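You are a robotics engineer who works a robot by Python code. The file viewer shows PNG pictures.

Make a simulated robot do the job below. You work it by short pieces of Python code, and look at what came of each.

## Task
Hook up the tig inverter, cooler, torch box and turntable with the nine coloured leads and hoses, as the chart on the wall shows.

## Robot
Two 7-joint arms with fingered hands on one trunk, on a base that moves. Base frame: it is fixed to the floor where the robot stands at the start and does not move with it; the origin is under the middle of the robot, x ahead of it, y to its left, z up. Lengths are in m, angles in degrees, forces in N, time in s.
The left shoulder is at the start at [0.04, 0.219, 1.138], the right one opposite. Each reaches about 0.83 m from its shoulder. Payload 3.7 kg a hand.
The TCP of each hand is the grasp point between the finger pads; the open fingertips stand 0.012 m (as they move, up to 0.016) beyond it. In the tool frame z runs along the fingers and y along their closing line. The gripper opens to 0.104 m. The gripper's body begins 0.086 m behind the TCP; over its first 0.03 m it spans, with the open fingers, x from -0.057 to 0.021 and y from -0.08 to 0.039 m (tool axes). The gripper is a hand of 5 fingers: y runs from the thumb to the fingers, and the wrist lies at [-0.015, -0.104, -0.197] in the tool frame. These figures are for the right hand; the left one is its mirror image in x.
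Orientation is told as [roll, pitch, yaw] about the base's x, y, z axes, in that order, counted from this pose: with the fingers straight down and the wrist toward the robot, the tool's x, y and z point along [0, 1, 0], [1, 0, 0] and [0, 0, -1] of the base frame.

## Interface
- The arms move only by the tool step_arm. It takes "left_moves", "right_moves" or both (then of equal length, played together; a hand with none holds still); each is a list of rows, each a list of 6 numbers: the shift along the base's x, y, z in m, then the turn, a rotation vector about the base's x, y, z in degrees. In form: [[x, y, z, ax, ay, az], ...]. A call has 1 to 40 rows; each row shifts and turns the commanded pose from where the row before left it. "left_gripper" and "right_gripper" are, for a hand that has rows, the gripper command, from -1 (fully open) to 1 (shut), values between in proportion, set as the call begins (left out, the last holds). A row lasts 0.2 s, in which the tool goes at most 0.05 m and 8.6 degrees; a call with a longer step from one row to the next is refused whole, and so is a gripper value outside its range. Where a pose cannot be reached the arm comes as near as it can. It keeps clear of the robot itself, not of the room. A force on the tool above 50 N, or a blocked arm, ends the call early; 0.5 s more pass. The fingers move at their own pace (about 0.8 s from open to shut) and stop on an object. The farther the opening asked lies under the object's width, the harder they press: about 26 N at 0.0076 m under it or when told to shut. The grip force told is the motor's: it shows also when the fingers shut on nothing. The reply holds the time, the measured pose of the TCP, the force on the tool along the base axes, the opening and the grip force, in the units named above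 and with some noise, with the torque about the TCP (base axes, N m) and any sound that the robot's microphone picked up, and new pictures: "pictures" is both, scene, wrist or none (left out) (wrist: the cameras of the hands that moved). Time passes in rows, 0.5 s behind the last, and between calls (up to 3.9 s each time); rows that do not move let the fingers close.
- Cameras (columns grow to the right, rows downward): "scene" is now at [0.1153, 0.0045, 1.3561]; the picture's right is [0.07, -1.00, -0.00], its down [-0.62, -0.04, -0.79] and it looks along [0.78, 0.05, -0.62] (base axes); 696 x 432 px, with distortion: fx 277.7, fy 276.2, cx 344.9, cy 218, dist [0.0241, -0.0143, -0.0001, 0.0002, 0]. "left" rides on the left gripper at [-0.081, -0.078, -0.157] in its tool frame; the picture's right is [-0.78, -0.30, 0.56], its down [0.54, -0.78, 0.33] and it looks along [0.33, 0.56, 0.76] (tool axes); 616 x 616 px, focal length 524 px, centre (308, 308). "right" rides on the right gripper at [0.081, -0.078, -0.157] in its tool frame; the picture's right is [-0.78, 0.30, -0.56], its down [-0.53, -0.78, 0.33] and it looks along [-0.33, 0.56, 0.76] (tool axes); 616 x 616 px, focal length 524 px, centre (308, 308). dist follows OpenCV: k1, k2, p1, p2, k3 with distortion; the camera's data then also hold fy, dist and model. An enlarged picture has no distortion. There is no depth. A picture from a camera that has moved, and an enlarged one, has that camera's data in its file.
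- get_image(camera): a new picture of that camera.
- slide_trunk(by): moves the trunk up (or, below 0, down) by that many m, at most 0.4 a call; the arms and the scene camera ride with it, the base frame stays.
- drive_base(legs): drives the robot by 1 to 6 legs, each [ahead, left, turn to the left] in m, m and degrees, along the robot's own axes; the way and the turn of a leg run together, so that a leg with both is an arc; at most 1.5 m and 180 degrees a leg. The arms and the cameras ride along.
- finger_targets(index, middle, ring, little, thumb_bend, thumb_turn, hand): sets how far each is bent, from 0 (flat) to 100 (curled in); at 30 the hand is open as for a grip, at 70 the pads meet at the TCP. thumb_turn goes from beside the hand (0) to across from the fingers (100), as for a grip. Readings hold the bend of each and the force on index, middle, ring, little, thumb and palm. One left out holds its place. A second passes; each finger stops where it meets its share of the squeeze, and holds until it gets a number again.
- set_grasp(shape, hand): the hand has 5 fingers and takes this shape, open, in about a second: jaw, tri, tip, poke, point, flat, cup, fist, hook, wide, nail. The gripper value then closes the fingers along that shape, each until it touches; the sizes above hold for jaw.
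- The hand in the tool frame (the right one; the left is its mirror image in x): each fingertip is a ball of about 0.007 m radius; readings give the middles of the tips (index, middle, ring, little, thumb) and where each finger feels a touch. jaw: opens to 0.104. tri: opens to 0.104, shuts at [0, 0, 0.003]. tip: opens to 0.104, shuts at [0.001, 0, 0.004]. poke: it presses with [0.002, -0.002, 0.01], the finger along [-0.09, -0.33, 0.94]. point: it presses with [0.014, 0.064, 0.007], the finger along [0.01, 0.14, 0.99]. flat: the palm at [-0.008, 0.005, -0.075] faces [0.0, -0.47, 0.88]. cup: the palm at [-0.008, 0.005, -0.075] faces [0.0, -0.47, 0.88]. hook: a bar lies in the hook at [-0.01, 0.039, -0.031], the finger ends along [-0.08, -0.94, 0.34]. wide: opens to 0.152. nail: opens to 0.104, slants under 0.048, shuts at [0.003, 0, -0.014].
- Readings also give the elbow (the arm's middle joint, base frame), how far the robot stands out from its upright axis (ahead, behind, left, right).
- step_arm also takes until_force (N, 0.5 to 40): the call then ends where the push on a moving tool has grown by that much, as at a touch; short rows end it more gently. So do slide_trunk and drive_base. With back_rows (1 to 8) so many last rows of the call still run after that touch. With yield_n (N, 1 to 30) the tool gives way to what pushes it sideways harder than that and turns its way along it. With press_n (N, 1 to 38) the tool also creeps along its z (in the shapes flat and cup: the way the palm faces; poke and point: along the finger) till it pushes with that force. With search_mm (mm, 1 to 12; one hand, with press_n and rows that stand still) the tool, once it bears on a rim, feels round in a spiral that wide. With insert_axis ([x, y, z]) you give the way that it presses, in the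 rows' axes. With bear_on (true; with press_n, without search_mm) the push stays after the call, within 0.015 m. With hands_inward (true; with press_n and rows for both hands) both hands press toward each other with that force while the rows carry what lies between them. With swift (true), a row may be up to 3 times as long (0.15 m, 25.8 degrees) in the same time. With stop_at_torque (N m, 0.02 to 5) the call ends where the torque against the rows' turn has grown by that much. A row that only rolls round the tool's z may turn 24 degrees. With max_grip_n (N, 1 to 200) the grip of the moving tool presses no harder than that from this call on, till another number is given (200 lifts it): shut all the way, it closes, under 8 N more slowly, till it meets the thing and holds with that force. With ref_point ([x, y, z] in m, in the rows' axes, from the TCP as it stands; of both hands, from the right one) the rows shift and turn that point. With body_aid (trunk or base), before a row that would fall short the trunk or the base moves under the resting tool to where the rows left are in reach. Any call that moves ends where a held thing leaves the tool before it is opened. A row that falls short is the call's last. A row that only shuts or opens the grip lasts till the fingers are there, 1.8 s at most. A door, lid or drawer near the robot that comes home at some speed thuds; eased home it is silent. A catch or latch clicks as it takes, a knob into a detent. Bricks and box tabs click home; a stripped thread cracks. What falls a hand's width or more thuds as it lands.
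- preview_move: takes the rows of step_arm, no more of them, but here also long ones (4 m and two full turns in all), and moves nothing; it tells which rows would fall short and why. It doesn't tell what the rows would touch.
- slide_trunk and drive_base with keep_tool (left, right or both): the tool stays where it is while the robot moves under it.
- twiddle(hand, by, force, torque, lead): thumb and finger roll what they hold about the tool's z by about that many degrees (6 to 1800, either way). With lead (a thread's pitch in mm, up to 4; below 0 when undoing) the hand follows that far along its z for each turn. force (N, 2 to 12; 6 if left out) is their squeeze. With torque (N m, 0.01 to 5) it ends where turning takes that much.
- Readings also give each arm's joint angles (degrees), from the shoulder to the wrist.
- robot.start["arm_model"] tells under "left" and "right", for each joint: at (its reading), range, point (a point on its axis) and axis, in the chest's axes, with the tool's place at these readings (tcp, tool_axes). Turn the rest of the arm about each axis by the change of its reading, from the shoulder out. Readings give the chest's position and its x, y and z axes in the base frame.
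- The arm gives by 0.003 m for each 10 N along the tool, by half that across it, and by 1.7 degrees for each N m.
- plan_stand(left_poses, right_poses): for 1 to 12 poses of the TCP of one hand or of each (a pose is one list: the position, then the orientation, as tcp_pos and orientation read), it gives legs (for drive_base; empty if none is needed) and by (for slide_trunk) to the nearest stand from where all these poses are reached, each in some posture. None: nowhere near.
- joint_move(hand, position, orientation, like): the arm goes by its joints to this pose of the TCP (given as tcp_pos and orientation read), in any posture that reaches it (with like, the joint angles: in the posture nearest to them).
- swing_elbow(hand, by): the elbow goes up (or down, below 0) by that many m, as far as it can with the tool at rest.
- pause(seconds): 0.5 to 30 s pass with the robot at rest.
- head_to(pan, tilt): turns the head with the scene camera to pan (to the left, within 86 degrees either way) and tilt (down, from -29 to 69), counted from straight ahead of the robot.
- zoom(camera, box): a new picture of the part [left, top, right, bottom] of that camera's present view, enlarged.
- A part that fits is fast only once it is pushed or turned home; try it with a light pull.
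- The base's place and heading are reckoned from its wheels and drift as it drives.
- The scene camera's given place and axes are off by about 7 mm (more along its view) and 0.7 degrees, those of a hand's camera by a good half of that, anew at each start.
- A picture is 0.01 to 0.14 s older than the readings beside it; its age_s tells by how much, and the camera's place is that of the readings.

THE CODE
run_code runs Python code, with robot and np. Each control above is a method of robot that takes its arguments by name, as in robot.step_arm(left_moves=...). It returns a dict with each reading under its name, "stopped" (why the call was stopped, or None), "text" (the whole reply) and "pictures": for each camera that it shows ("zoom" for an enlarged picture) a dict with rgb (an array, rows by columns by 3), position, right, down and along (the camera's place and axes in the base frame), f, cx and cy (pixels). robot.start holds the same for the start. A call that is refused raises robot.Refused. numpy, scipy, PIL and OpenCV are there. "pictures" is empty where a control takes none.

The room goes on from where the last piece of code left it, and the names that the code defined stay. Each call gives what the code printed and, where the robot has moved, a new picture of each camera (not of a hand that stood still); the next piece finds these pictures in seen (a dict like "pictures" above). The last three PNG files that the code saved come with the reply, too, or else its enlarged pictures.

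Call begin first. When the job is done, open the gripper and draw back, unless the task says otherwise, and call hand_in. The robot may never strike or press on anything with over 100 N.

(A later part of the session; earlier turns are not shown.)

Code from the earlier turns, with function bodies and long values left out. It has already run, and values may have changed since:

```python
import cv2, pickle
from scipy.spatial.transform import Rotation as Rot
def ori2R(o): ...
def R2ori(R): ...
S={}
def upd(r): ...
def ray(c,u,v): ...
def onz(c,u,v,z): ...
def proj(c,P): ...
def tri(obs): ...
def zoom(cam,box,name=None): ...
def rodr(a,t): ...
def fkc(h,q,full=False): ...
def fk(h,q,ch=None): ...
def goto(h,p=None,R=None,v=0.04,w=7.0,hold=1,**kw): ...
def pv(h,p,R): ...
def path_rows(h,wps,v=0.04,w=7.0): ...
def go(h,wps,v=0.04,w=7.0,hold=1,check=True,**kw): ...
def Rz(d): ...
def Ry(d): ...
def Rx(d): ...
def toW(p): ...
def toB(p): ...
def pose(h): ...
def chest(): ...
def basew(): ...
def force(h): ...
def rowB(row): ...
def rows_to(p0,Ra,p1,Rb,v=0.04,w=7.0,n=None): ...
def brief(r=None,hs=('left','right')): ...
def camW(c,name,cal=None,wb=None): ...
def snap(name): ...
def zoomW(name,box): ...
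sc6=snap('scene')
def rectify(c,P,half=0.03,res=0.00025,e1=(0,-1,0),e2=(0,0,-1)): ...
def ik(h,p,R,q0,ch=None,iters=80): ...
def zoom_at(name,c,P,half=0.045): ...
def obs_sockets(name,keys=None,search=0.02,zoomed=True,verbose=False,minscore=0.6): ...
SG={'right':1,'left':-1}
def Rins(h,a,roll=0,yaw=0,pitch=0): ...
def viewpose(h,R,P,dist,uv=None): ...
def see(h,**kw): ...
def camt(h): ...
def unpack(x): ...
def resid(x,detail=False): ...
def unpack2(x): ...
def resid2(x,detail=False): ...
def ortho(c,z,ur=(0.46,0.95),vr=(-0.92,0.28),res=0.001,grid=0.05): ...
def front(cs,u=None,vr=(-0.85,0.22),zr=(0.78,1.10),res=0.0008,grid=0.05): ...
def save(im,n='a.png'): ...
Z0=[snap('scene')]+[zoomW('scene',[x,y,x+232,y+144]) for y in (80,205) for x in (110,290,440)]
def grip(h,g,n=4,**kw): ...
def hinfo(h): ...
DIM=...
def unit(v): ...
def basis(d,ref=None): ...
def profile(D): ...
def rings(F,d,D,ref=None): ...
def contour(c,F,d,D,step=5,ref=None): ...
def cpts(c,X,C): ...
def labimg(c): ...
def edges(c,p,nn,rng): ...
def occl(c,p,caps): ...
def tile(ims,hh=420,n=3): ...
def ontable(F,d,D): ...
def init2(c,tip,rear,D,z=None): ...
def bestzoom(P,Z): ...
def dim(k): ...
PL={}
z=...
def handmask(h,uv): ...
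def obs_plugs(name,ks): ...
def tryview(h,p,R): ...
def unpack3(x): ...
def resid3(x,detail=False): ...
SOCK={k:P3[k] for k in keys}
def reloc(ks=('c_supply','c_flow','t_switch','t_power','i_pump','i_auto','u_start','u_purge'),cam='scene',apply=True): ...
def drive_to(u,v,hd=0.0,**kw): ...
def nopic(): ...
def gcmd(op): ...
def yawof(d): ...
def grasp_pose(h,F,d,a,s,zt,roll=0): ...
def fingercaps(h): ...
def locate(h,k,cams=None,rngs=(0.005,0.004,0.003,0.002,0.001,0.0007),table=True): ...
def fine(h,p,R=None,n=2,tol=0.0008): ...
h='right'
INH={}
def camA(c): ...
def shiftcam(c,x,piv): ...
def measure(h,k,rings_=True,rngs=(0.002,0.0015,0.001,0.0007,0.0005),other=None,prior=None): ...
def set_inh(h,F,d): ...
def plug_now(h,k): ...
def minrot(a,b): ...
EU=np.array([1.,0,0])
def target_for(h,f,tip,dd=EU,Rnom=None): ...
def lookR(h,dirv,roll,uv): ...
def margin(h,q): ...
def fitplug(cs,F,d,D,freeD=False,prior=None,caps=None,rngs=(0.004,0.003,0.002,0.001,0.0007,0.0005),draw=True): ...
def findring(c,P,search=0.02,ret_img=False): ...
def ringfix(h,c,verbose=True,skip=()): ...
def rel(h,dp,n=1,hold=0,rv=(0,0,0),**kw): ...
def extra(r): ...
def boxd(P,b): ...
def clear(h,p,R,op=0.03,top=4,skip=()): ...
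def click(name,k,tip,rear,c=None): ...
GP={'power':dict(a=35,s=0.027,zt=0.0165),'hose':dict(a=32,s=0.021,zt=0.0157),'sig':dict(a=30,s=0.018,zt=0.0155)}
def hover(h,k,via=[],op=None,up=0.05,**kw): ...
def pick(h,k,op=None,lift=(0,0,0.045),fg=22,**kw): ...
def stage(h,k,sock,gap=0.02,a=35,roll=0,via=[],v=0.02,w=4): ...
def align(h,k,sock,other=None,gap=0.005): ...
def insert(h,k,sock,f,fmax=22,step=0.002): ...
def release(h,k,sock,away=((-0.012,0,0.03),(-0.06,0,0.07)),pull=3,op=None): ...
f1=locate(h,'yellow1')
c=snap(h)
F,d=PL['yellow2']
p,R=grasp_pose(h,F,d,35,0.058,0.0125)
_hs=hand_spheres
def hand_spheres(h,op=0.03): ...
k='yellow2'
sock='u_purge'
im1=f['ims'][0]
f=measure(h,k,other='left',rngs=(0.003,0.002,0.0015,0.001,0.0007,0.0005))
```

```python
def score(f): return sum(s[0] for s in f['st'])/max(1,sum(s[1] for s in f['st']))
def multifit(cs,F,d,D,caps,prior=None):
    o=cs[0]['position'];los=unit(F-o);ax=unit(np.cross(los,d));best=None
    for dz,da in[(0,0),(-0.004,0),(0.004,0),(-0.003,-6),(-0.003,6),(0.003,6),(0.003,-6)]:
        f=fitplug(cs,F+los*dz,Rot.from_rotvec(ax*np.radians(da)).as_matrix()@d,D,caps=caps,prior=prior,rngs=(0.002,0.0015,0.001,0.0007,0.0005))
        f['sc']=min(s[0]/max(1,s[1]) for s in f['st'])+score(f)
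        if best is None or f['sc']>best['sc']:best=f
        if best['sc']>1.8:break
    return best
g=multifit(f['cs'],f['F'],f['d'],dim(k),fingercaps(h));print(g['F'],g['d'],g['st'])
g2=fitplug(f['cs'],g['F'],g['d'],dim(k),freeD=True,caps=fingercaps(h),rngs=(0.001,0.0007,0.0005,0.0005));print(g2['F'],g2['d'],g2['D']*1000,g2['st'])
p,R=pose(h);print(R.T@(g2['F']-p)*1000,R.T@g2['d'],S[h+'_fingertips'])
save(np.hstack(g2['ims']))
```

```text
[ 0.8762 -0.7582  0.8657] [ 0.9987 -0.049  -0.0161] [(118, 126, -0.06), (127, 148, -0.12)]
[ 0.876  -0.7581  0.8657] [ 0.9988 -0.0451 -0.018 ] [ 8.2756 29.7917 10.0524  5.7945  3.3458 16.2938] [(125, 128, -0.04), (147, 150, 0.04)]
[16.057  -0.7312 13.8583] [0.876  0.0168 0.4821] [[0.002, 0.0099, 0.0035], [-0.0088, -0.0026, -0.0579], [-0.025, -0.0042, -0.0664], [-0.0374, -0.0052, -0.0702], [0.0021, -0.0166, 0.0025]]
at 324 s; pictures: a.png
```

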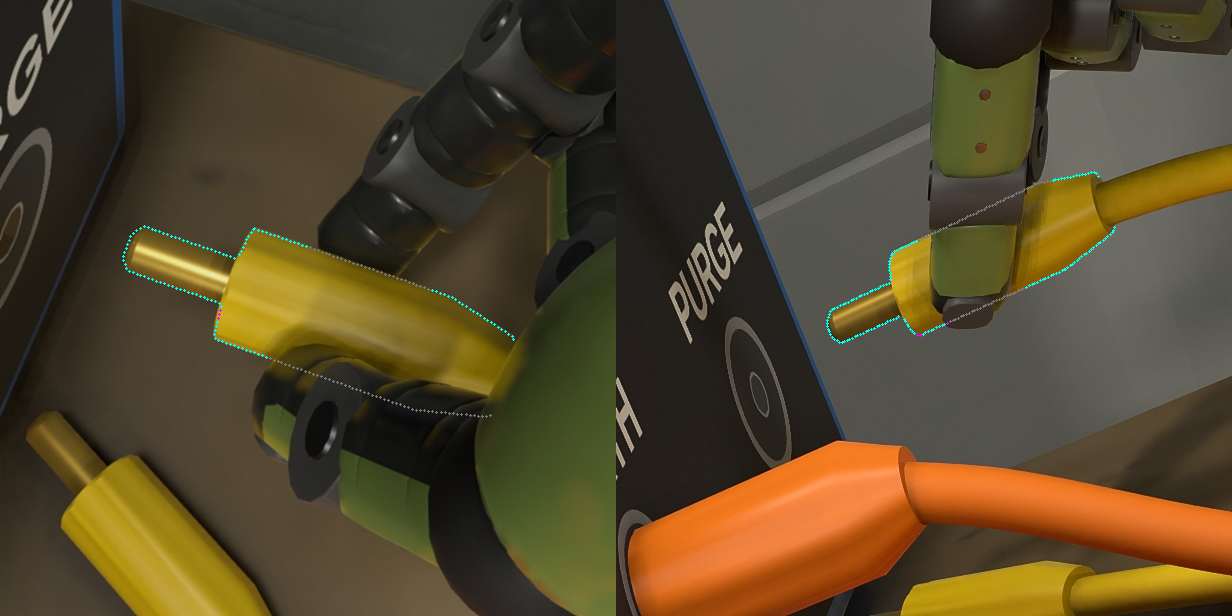

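```python
DIM['hose']=np.array([0.00828,0.0298,0.010,0.0058,0.00335,0.0162])
A=camA(f['c']);INH[h]=(A.T@(g2['F']-f['c']['position']),A.T@g2['d'])
def ringfix_q(h,c): return ringfix(h,c,verbose=False)
def measure(h,k,rings_=True,rngs=None,other=None,prior=None,multi=False):
    upd(robot.pause(seconds=0.5));c=snap(h);A=camA(c)
    Fc,dc=INH[h];F=c['position']+A@Fc;d=A@dc
    z=zoom_at(h,c,F-0.012*d,0.04);caps=fingercaps(h)
    x,piv=ringfix_q(h,c) if rings_ else (np.zeros(6),c['position'])
    cs=[shiftcam(z,x,piv)];c=shiftcam(c,x,piv);A=camA(c);F=c['position']+A@Fc;d=A@dc
    if other:
        c2=snap(other);z2=zoom_at(other,c2,F-0.005*d,0.04)
        if other!='scene' and rings_: x2,p2=ringfix_q(other,c2);z2=shiftcam(z2,x2,p2)
        cs.append(z2)
    F0,d0=F.copy(),d.copy()
    f=fitplug(cs,F,d,dim(k),caps=caps,rngs=rngs or (0.002,0.0015,0.001,0.0007,0.0005),prior=prior)
    if other and (multi or min(s[0]/max(1,s[1]) for s in f['st'])<0.72):
        f2=multifit(cs,f['F'],f['d'],dim(k),caps,prior)
        if score(f2)>score(f):f=f2
    INH[h]=(A.T@(f['F']-c['position']),A.T@f['d']);f['tip']=f['F']+f['d']*dim(k)[5];f['c']=c;f['cs']=cs
    p,R=pose(h);ft=R.T@(f['F']-x[:3]-p);dt=R.T@f['d']
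    print('  tip',f['tip'],'yaw %.1f pitch %.1f'%(yawof(f['d']),np.degrees(np.arcsin(f['d'][2]))),'| toolF',(ft*1000).round(1),'a %.1f dy %.2f'%(np.degrees(np.arctan2(dt[2],abs(dt[0]))),dt[1]),f['st'])
    return f
def align(h,k,sock,other=None,gap=0.0025,tol=0.0006,f=None):
    f=f or measure(h,k,other=other,multi=True)
    p,R=target_for(h,f,SOCK[sock]-(gap+0.002)*EU);r=go(h,[(p,R)],v=0.006,w=1.5,hold=2,check=False)
    for i in range(4):
        f=measure(h,k,other=other);e=f['tip']-SOCK[sock];print('err mm',(e*1000).round(1))
        if np.hypot(e[1],e[2])<tol*1.3 and e[0]>-gap-0.001:break
        rel(h,[min(0.003,-gap*0.6-e[0]),-e[1],-e[2]],1,2)
    return f
f=align(h,k,sock,'left');print(clear(h,*pose(h),0.016));save(np.hstack(f['ims']))
e=f['tip']-SOCK[sock]
if np.hypot(e[1],e[2])<0.001: ok=insert(h,k,sock,f)
```

```text
tip [ 0.8921 -0.7591  0.8654] yaw -2.6 pitch -0.9 | toolF [14.5 -1.5 13.8] a 28.7 dy 0.02 [(125, 127, -0.05), (143, 150, 0.04)]
  tip [ 0.9057 -0.7587  0.8598] yaw -0.8 pitch 0.0 | toolF [15.5 -3.5 13.2] a 28.5 dy 0.02 [(124, 129, -0.03), (141, 149, 0.05)]
err mm [-5.1 -1.1 -0.5]
  tip [ 0.9086 -0.7577  0.8603] yaw 0.3 pitch 0.2 | toolF [15.9 -2.4 12. ] a 28.3 dy 0.00 [(119, 128, -0.06), (140, 145, 0.04)]
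err mm [-2.2 -0.2 -0.1]
[(23, 'cam', 'disc'), (28, 'cam', 'turn'), (30, 'idx', 'turn'), (30, 'thumb', 'turn')]
0.4:-0,1,-1 2.6:0,0,-1 4.7:0,0,-0 5.0:-3,-0,1 6.7:-4,0,-1 9.1:-2,-1,-1 10.2:-3,-1,-0 10.3:-7,-1,-1 11.0:-8,-0,-1 12.9:-11,-0,-2 12.6:-14,0,0 17.9:-11,0,-1['heard: snap'] 18.1:-14,1,-1 19.1:-17,3,-1
snapped True 0.009 [23.0, 0.1, 0.1, 0.0, 25.4, 0.0]
at 339 s; pictures: scene, right, a.png
```

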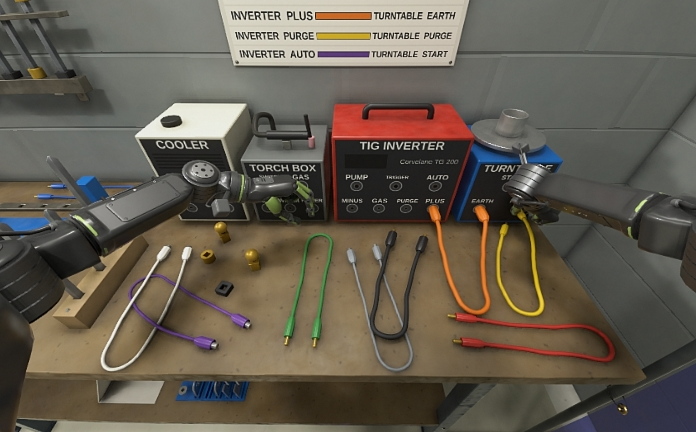

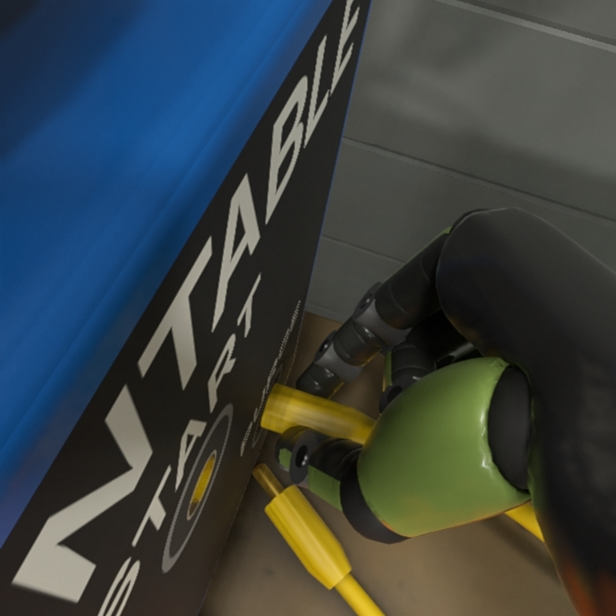

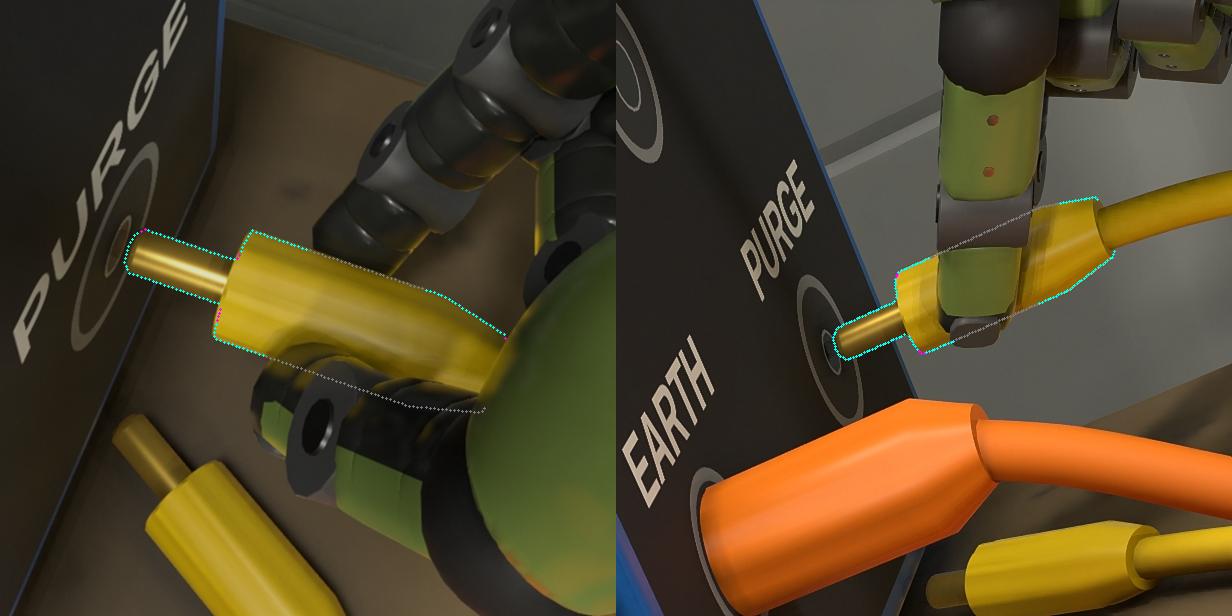

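```python
release(h,k,sock,away=((-0.015,0,0.025),(-0.10,0.02,0.08)))
upd(robot.pause(seconds=0.5));f=locate(h,'yellow1')
c=snap(h);save(np.hstack([cv2.resize(f['ims'][0],(500,500)),ortho(c,0.806,(0.66,0.92),(-0.85,-0.59),0.00052,0.02)[:500,:500]]))
for a_,s_ in((35,0.019),(45,0.019)):
    print(clear(h,*grasp_pose(h,*PL['yellow1'],a_,s_,0.011),0.026,7))
```

```text
pull -2.0:-7.7 -2.3:-5.7 -2.5:-3.3 -2.8:0.7 -3.8:2.9 -3.9:5.0
released [0.2 0.7 0.1] []
locate yellow1 [ 0.8943 -0.7402  0.8092] yaw -33.1 pitch 0.4 moved [ 6.1 -0.   0.7] [(199, 207, 0.17)]
[(-22, 'cam', 'turn'), (-17, 'th3', 'u_earth'), (-15, 'palm', 'u_earth'), (-13, 'cam', 'disc'), (0, 'idx', 'table'), (1, 'thumb', 'table'), (5, 'little', 'table')]
[(-24, 'th3', 'u_earth'), (-15, 'palm', 'u_earth'), (-5, 'little', 'table'), (1, 'idx', 'table'), (1, 'thumb', 'table'), (2, 'ring', 'table'), (4, 'cam', 'turn')]
at 351 s; pictures: scene, right, a.png
```

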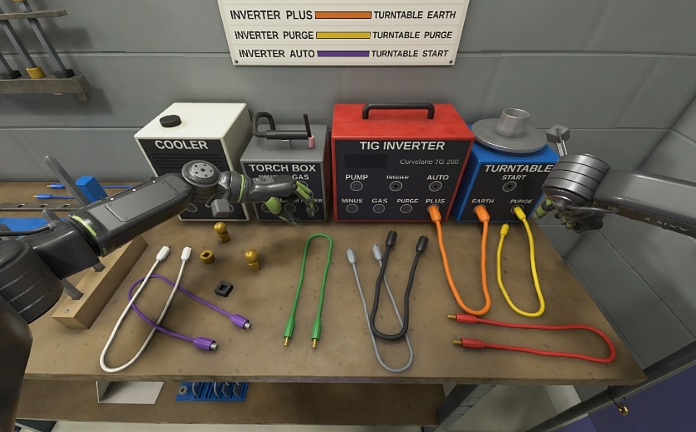

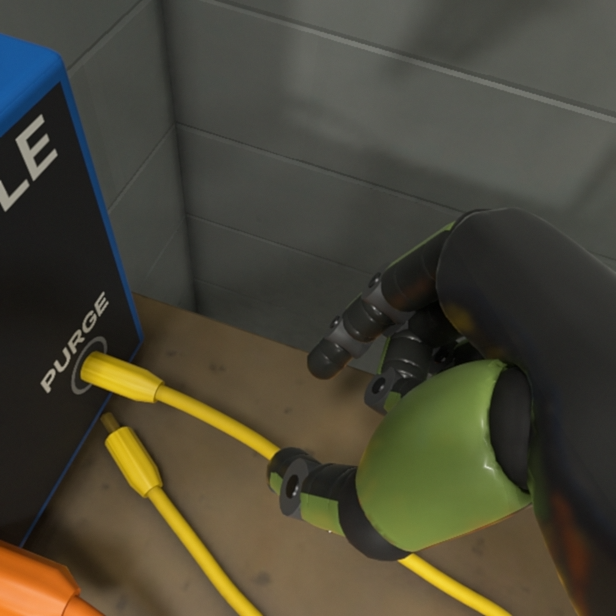

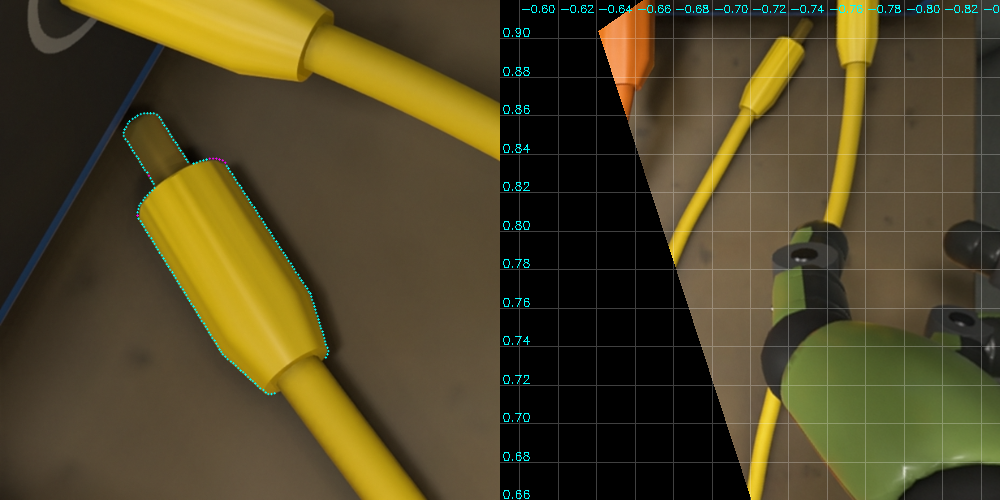

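```python
def top(ur=(0.49,0.93),vr=(-0.85,0.25),z=0.806,res=0.0009,name='a.png',extra_cams=[]):
    c=snap('scene');Z=[c]
    n=max(1,int(np.ceil((vr[1]-vr[0])/0.45)))
    for i in range(n):
        va,vb=vr[0]+(vr[1]-vr[0])*i/n,vr[0]+(vr[1]-vr[0])*(i+1)/n
        uv=proj(c,np.array([[u,v,z] for u in ur for v in(va,vb)]));lo=np.maximum(uv.min(0),0);hi=np.minimum(uv.max(0),[696,432])
        if (hi-lo>20).all():Z.append(zoomW('scene',[lo[0],lo[1],hi[0],hi[1]]))
    im=ortho(Z+extra_cams,z,ur,vr,res)
    if name:save(im,name)
    return im
r=go(h,[([0.72,-0.72,1.05],Rins(h,30))])
im=top(vr=(-0.85,-0.1),res=0.0007)
```

```text
at 352 s; pictures: scene, right, a.png
```

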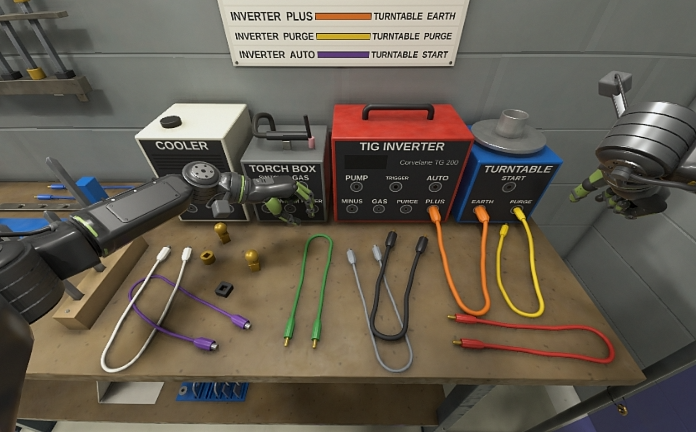

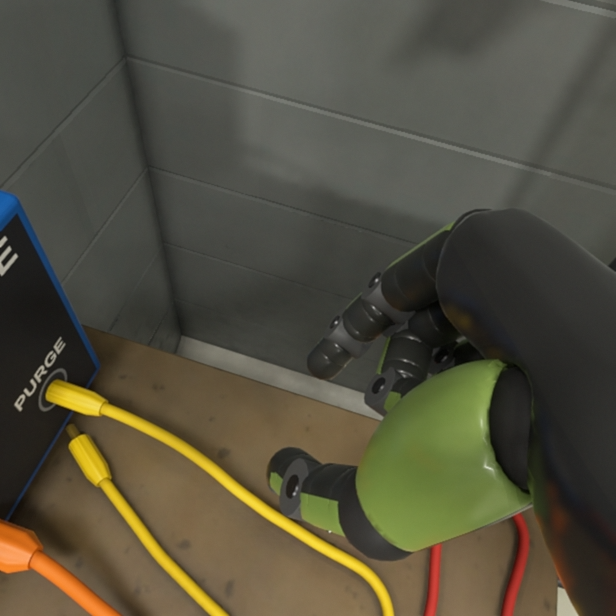

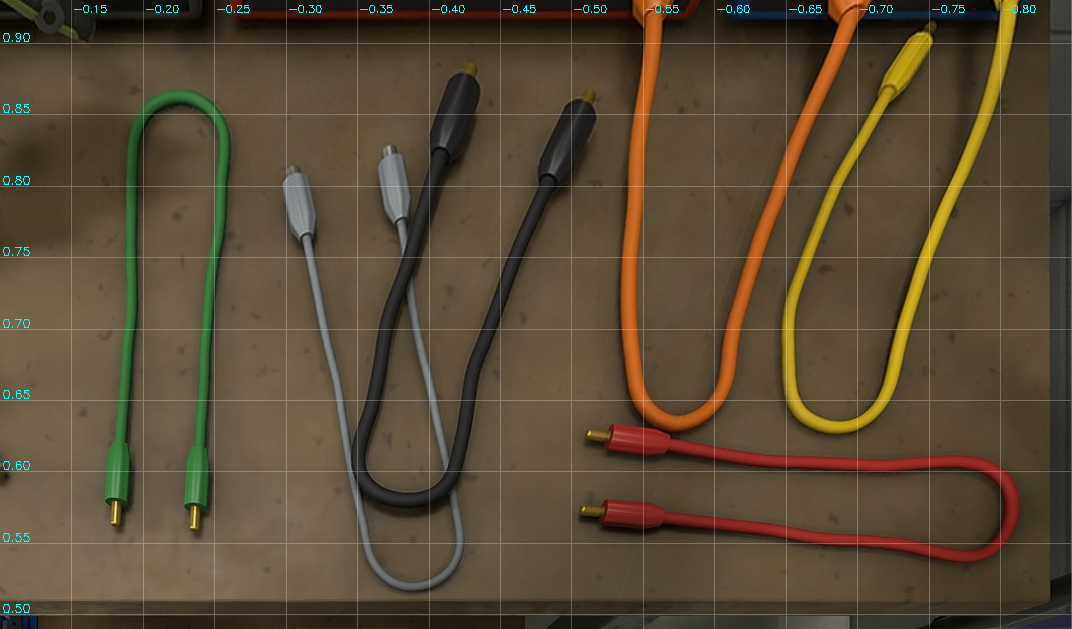

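```python
r=go('left',[([0.76,-0.15,1.0],ori2R([0,-20,-40])),([0.60,-0.10,0.98],ori2R([0,0,20]))],left_gripper=-0.2);brief(r,'left')
upd(robot.pause(seconds=0.6));cl=snap('left');REFL=zoom_at('left',cl,[0.76,-0.01,0.81],0.13)
r=go('left',[([0.50,-0.25,1.0],ori2R([0,-10,-20]))]) if False else None
o1=ortho([cl,REFL],0.8002,(0.62,0.90),(-0.15,0.13),0.0004,0.02)
save(np.hstack([o1[:700,:700],cv2.resize(REFL['rgb'],(700,700))]))
```

```text
left p [ 0.6001 -0.0994  0.9808] ori [ 0.2  0.3 19.8] F [-0.3 -0.5 -0.5] open 0.0618 ff [0.1, 0.1, 0.1, 0.1, 0.0, 0.0] q [124.3, 52.7, -116.2, 141.3, 68.5, -85.7, 107.7]
at 356 s; pictures: scene, left, a.png
```

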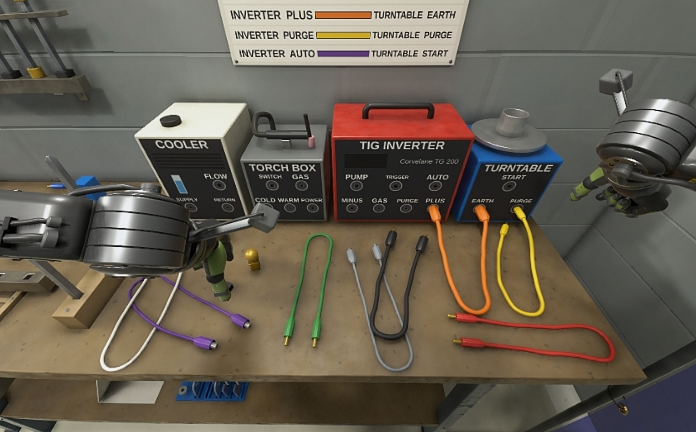

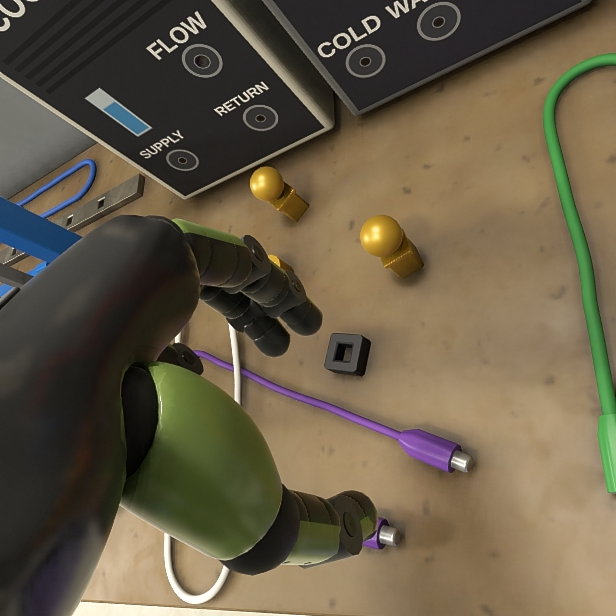

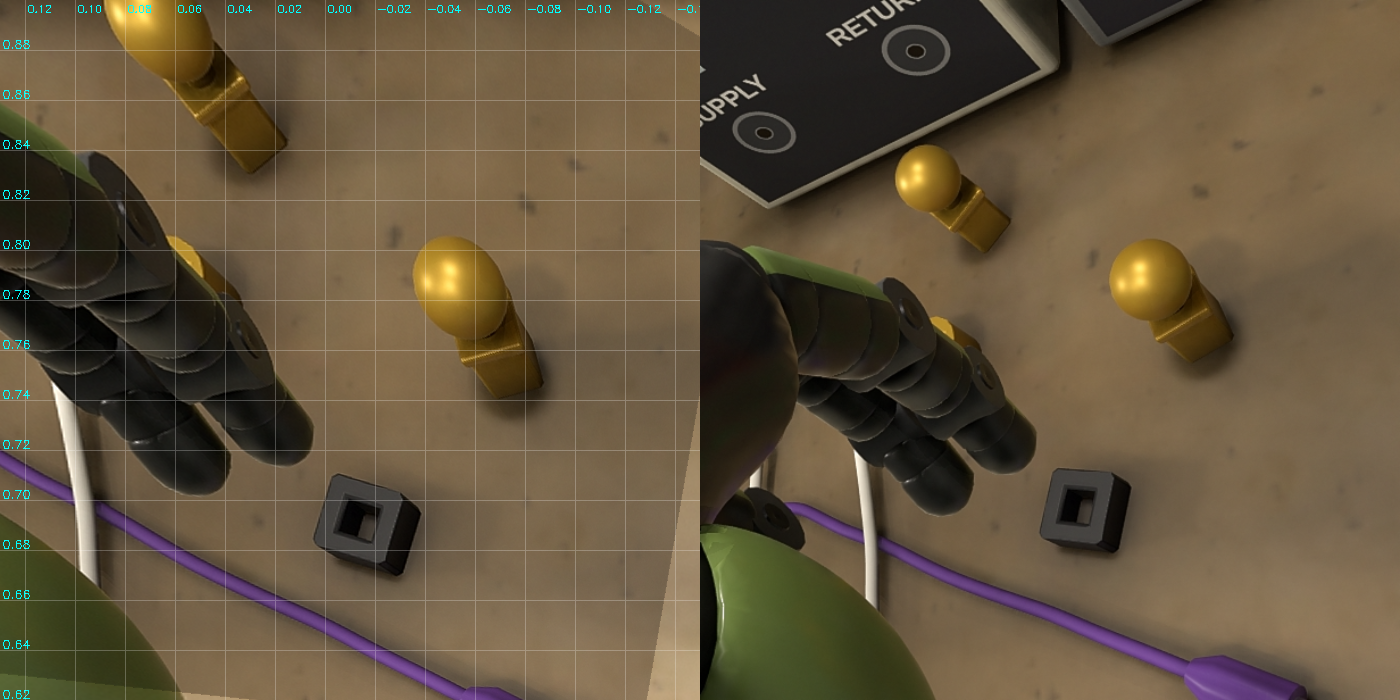

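```python
Zs=camW(Z0[4]['raw'],'scene',wb=None) if False else Z0[4]
print(tri([(REFL,199.8,156.6),(Zs,420,11)]),tri([(REFL,396,246.4),(Zs,517,82)]),tri([(REFL,333,446),(Zs,442,167)]))
r=go('left',[([0.66,-0.16,1.0],ori2R([0,0,10]))]);upd(robot.pause(seconds=0.6));cl=snap('left');REFL2=zoom_at('left',cl,[0.78,0.02,0.81],0.10)
r=go('left',[([0.62,-0.25,1.02],ori2R([0,-20,-20]))])
upd(robot.head_to(pan=40,tilt=45));upd(robot.pause(seconds=0.6))
im=top(ur=(0.49,1.15),vr=(-0.15,0.85),z=0.8,res=0.001,name=None)
save(im,'a.png');save(REFL2['rgb'],'b.png');brief()
```

```text
(array([0.8463, 0.0303, 0.8464]), [0.0006, 0.0006]) (array([ 0.7489, -0.0775,  0.8529]), [0.0001, 0.0001]) (array([ 0.6845, -0.0237,  0.8192]), [0.0011, 0.0011])
left p [ 0.6225 -0.2492  1.0185] ori [ -0.1 -20.3 -20.1] F [ 0.3  0.2 -0.5] open 0.0618 ff [0.1, 0.0, 0.1, 0.0, 0.0, 0.0] q [119.8, 38.5, -111.4, 143.7, 41.5, -70.2, 100.9]
right p [ 0.7202 -0.7209  1.0515] ori [ 29.8   0.  -90. ] F [1.5 0.3 0.6] open 0.0299 ff [0.0, 0.1, 0.0, 0.0, 0.0, 0.0] q [117.5, 67.9, -107.9, 113.8, -123.7, 100.4, -40.8]
at 362 s; pictures: scene, left, a.png, b.png
```

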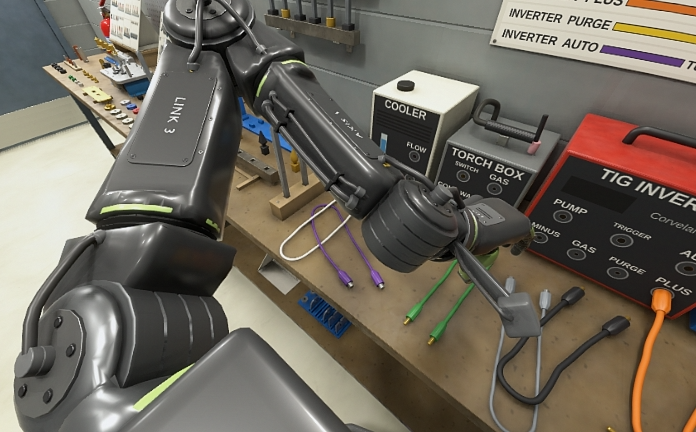

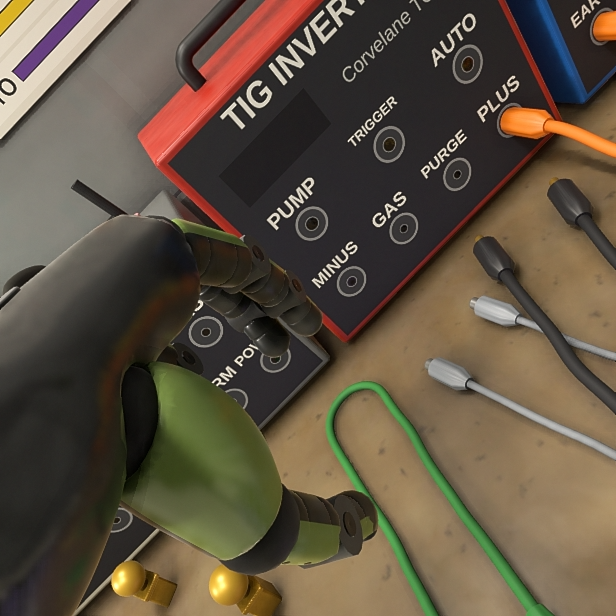

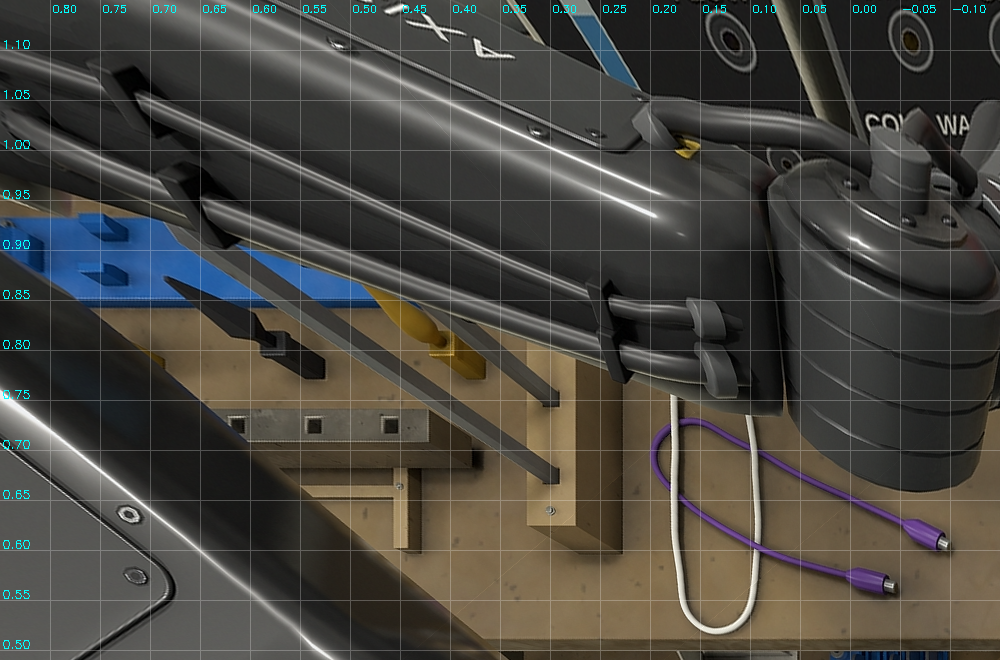

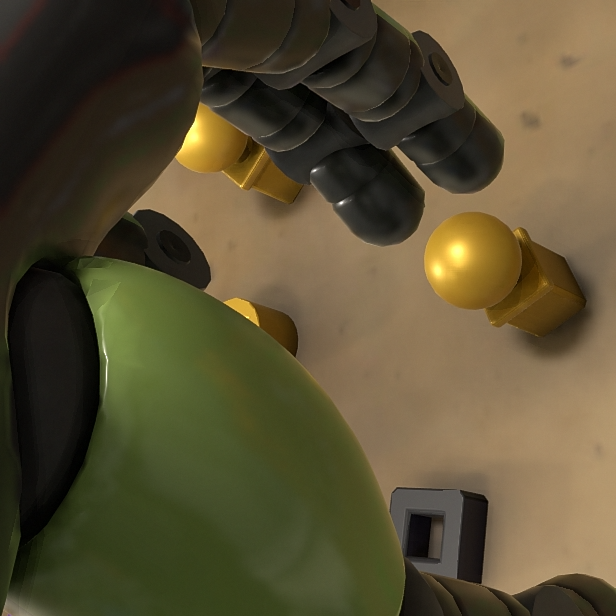

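```python
cl=camW(seen['left'],'left')
b1,e=tri([(REFL,199.8,156.6),(Zs,420,11),(cl,129,578)]);print(b1,e,28.6/REFL['f']*((b1-REFL['position'])@REFL['along']))
b2,e=tri([(REFL,396,246.4),(Zs,517,82),(cl,229,584),(REFL2,473,260)]);print(b2,e,35.6/REFL['f']*((b2-REFL['position'])@REFL['along']))
upd(robot.head_to(pan=15,tilt=45))
r=go('left',[([0.60,-0.06,1.0],ori2R([0,0,-10]))]);upd(robot.pause(seconds=0.6));cl=snap('left')
r=go('left',[([0.62,0.06,1.0],ori2R([0,0,-10]))]);upd(robot.pause(seconds=0.6));cl2=snap('left');brief(None,'left')
z=zoom_at('left',cl2,[0.75,0.01,0.81],0.1);REFL3=z;save(z['rgb'])
for p in([0.55,0.24,0.81],[0.55,0.39,0.85],[0.846,0.03,0.845]):
    print(ik('left',p,ori2R([0,0,0]),S['left_joint angles']),clear('left',np.array(p),ori2R([0,0,0]),0.045))
```

```text
[0.845  0.0302 0.8468] [0.0007, 0.0012, 0.0014] 0.014732903692033776
[ 0.7521 -0.0752  0.8485] [0.0004, 0.0013, 0.0021, 0.0013] 0.01467172659557919
Traceback (most recent call last):
  File "code57", line 6, in <module>
    r=go('left',[([0.60,-0.06,1.0],ori2R([0,0,-10]))]);upd(robot.pause(seconds=0.6));cl=snap('left')
  File "code11", line 14, in go
    if not t.startswith('every row'): raise RuntimeError(t.split('\n')[0])
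                                      ^^^^^^^^^^^^^^^^^^^^^^^^^^^^^^^^^^^^
RuntimeError: left hand would fall short: row 1, 3 (row 1: joint 4 at its end (1 is at the shoulder); short by 0.02 m and 2.0 degrees; another posture of the arm reaches the last pose; with body_aid the robot looks for a place from which the rows are in reach)
at 364 s; pictures: scene
```

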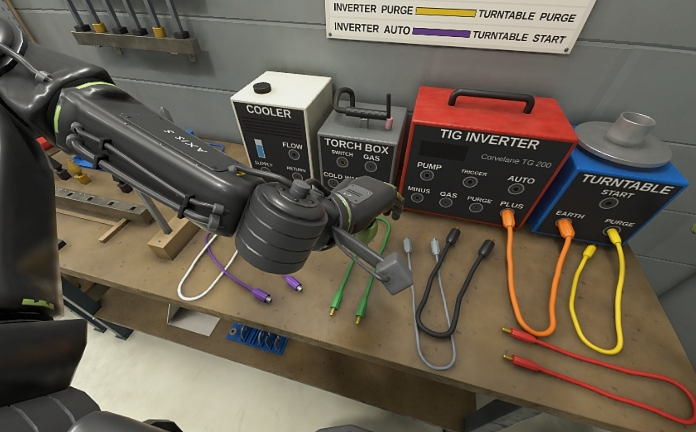

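```python
r=go('left',[([0.70,-0.15,1.0],ori2R([0,-10,-10])),([0.66,0.07,0.98],ori2R([0,0,-10]))]);upd(robot.pause(seconds=0.6));cl2=snap('left');brief(None,'left');print(toW(S['left_elbow']))
z=zoom_at('left',cl2,[0.76,0.0,0.81],0.1);REFL3=z;save(z['rgb'])
for p in([0.55,0.24,0.81],[0.55,0.39,0.85],[0.846,0.03,0.845]):
    print(ik('left',p,ori2R([0,0,0]),S['left_joint angles']),clear('left',np.array(p),ori2R([0,0,0]),0.045))
```

```text
left p [0.6586 0.0709 0.9815] ori [ -0.    0.2 -10. ] F [ 0.  -0.3 -0.2] open 0.0618 ff [0.1, 0.0, 0.0, 0.0, 0.0, 0.0] q [127.5, 86.5, -120.8, 117.4, 81.1, -60.6, 23.5]
[0.2993 0.2341 1.1545]
(array([ 121.0992,  116.0131, -132.2426,  104.8101,   77.8316,  -43.6698,   -7.0583]), 0.0) [(-11, 'idx2', 'pickblock'), (-11, 'mid2', 'pickblock'), (-1, 'idx', 'table'), (-1, 'mid', 'table')]
(array([ 133.0368,  106.863 , -132.3741,   68.5038,  103.2406,  -55.5958,  -41.8777]), 0.0) [(38, 'idx', 'table'), (38, 'mid', 'table'), (39, 'thumb', 'table'), (68, 'th2', 'table')]
(array([ 100.5177,   45.6328, -127.5438,   76.0537,   77.9754,  -31.8849,   43.8231]), 0.0) [(12, 'idx2', 'cooler'), (12, 'mid2', 'cooler'), (23, 'kn1', 'cooler'), (28, 'idx', 'cooler')]
at 368 s; pictures: scene, left, a.png
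```

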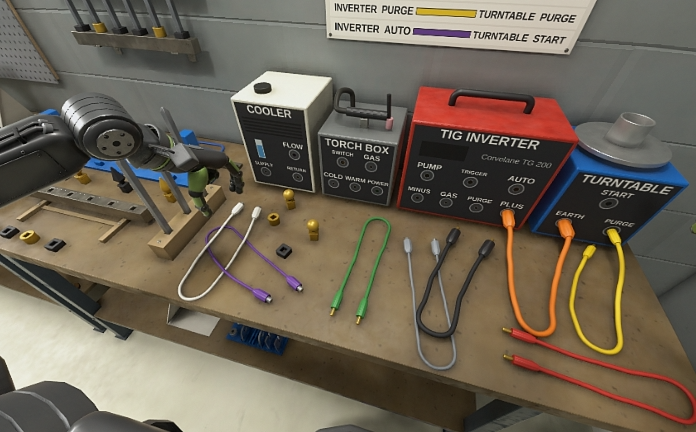

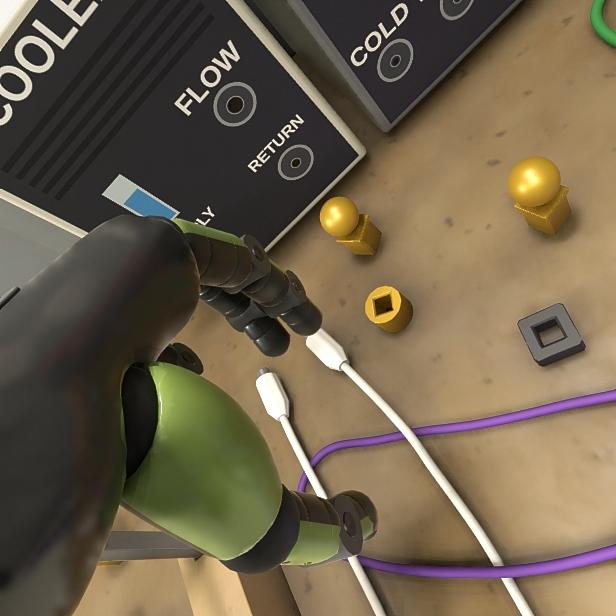

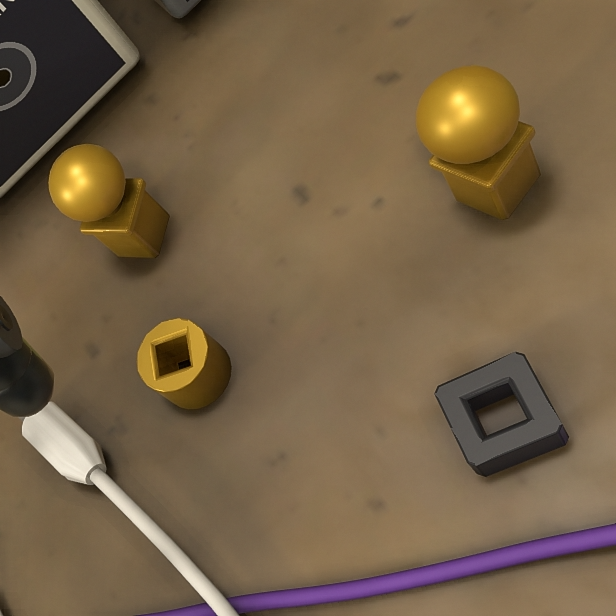

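```python
col,e=tri([(REFL3,173,355),(Zs,388,82)]);print(col,e)
blk,e=tri([(REFL3,500,410),(Zs,442,167),(REFL,333,446)]);print(blk,e)
b1,e=tri([(REFL,199.8,156.6),(REFL3,87,182),(cl,129,578)]);print(b1,e)
b2,e=tri([(REFL,396,246.4),(REFL3,468,114),(cl,229,584),(REFL2,473,260)]);print(b2,e)
A_=onz(REFL3,483,468,blk[2]);B_=onz(REFL3,566,427,blk[2]);C_=onz(REFL3,520,352,blk[2]);print(yawof(C_-B_),np.linalg.norm(C_-B_),np.linalg.norm(A_-B_),np.linalg.norm(onz(REFL3,138,360,col[2])-onz(REFL3,208,352,col[2])))
HOME=dict(block=blk.copy(),collar=col.copy(),fin1=b1.copy(),fin2=b2.copy())
drive_to(0.215,-0.14,0.0);reloc(ks=('t_switch','t_power','i_pump','i_auto','u_start','i_gas'));brief()
nopic()
```

```text
[0.7757 0.0464 0.8241] [0.0008, 0.0008]
[ 0.6863 -0.0218  0.816 ] [0.0007, 0.0014, 0.0013]
[0.8434 0.0287 0.8482] [0.0005, 0.0013, 0.0016]
[ 0.7524 -0.0748  0.8479] [0.0006, 0.001, 0.002, 0.0012]
-14.34057370485402 0.027385005734329126 0.02589835790683301 0.02849435614134877
reloc 5 shift mm [-0.2  2.7] deg 0.03 res mm [0.23 0.15 0.13 0.24 0.16] base [ 0.214 -0.144  0.2  ]
left p [0.6465 0.2161 0.981 ] ori [  4.3   1.3 -10.8] F [  0.4 -16.2  -2.9] open 0.0621 ff [0.0, 0.0, 0.1, 16.2, 0.1, 0.0] q [127.0, 83.8, -120.7, 120.5, 76.6, -62.6, 27.8]
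right p [ 0.712  -0.5585  1.049 ] ori [ 29.7   0.  -89.8] F [0.1 0.7 0.5] open 0.0299 ff [0.0, 0.0, 0.1, 0.0, 0.0, 0.0] q [117.5, 67.7, -107.9, 113.9, -123.7, 100.6, -40.5]
at 376 s; pictures: scene, right, left, a.png
```

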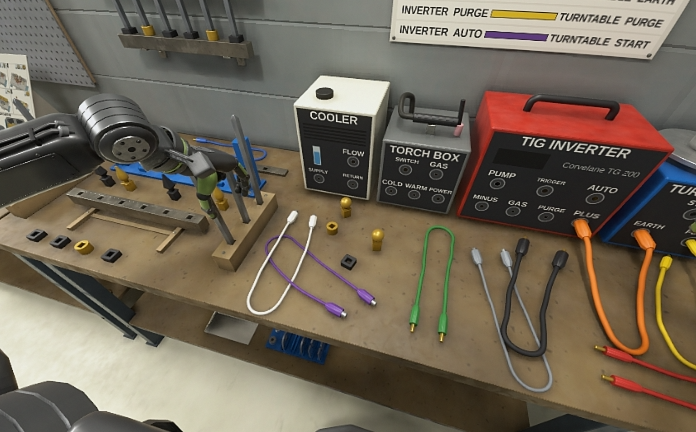

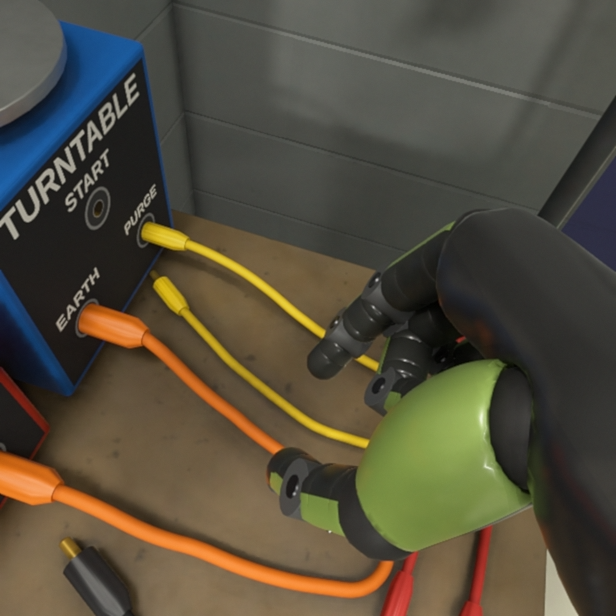

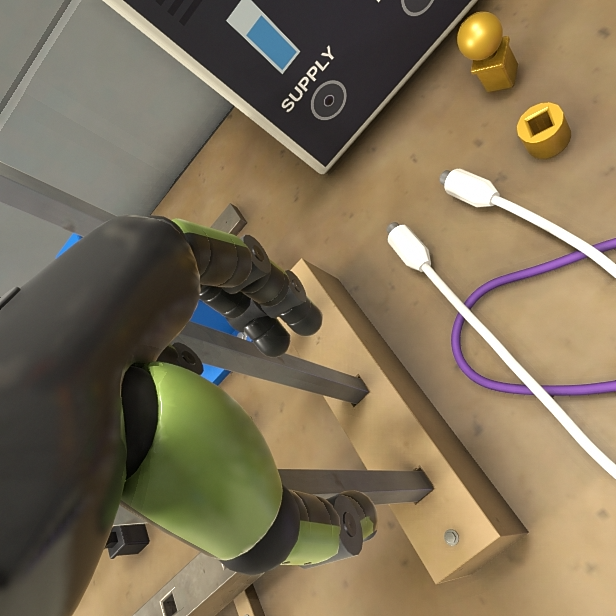

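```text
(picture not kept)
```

```python
r=rel('left',[0,-0.06,0],6,2);brief(r,'left');print(extra(r))
r=go('left',[([0.66,0.05,1.0],ori2R([0,0,0]))]);brief(r,'left')
upd(robot.pause(seconds=0.6));z=zoomW('scene',[170,100,300,290]);save(z['rgb']);Zp=z
```

```text
left p [0.6496 0.1616 0.9817] ori [  2.3   0.7 -10.6] F [0.  0.1 0.1] open 0.0621 ff [0.1, 0.0, 0.0, 0.0, 0.0, 0.0] q [124.2, 76.9, -118.8, 124.8, 74.0, -62.0, 40.9]
[]
  off target left 0.0041 0.3
left p [0.6567 0.051  0.9977] ori [ 0.2  0.2 -0.1] F [-0.5 -0.   0.1] open 0.0621 ff [0.0, 0.1, 0.0, 0.0, 0.1, 0.0] q [124.2, 54.1, -116.6, 127.5, 70.2, -68.6, 77.2]
at 379 s; pictures: scene, left, a.png
```

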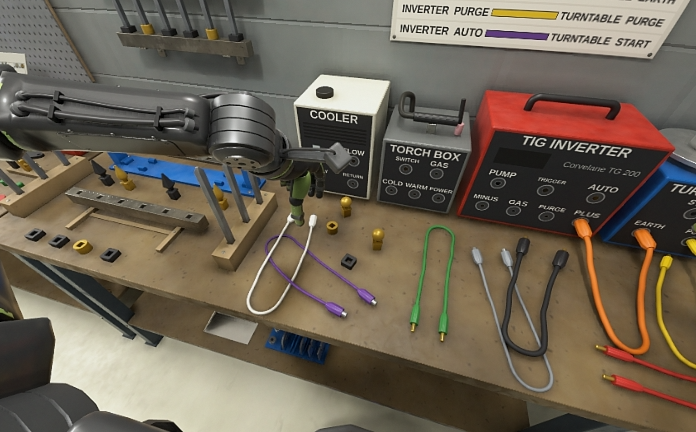

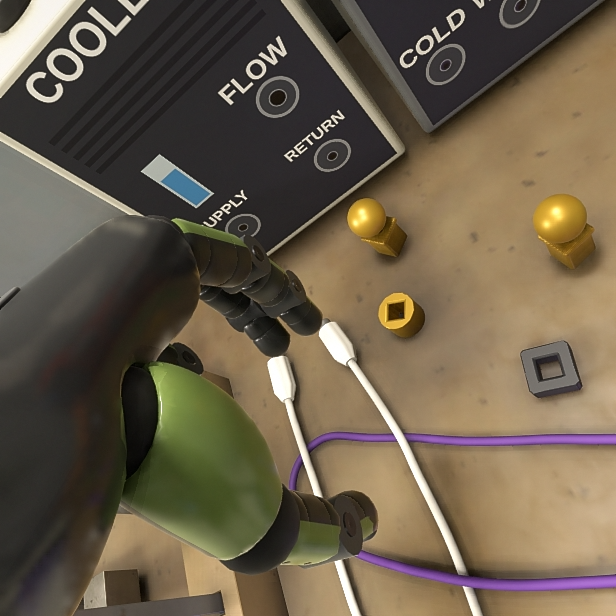

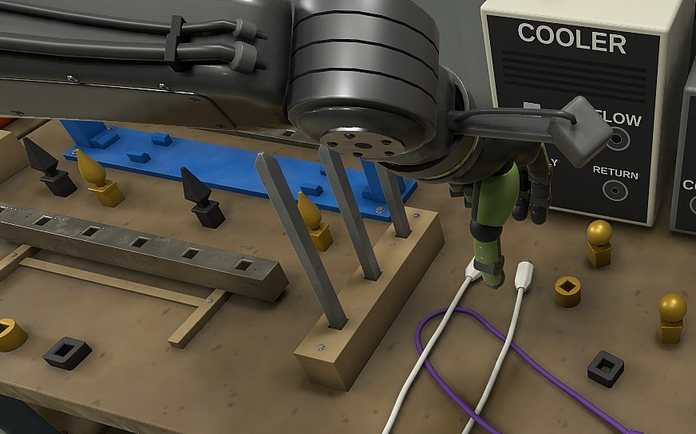

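```python
reloc(ks=('t_switch','t_power','i_pump','i_auto','u_start','i_gas'))
def height_over(c,uv,xy):
    o,d=ray(c,*uv);t=((np.array(xy[:2])-o[:2])@d[:2])/(d[:2]@d[:2]);return (o+d*t)[2]
bt=height_over(Zp,(348,363),onz(Zp,349,390,0.8));print('block top',bt)
for uv in[(337,322),(371,275),(402,232)]:print(onz(Zp,*uv,bt))
print(height_over(Zp,(261,153),onz(Zp,337,322,bt)))
c=snap('scene');p3=onz(Zp,402,232,bt);print('third',height_over(sc6,(114,147),p3), 'second',height_over(sc6,(107,187),onz(Zp,371,275,bt)))
for uv in[(280,301),(180,348),(66,368),(320,250),(210,226),(405,205)]:print(uv,onz(Zp,*uv,0.8))
```

```text
reloc 5 shift mm [-0.1 -0.4] deg -0.02 res mm [0.17 0.12 0.1  0.16 0.15] base [ 0.214 -0.145  0.08 ]
block top 0.8386548725132454
[0.649  0.259  0.8387]
[0.7193 0.2595 0.8387]
[0.793  0.2601 0.8387]
1.049642468974893
third 1.084460154421476 second 1.0313704172366402
(280, 301) [0.6846 0.3681 0.8   ]
(180, 348) [0.5968 0.4312 0.8   ]
(66, 368) [0.5427 0.5281 0.8   ]
(320, 250) [0.7718 0.3715 0.8   ]
(210, 226) [0.7733 0.5346 0.8   ]
(405, 205) [0.8792 0.3105 0.8   ]
at 380 s; pictures: scene, 712_zoom.png, 713_zoom.png, 714_zoom.png
```

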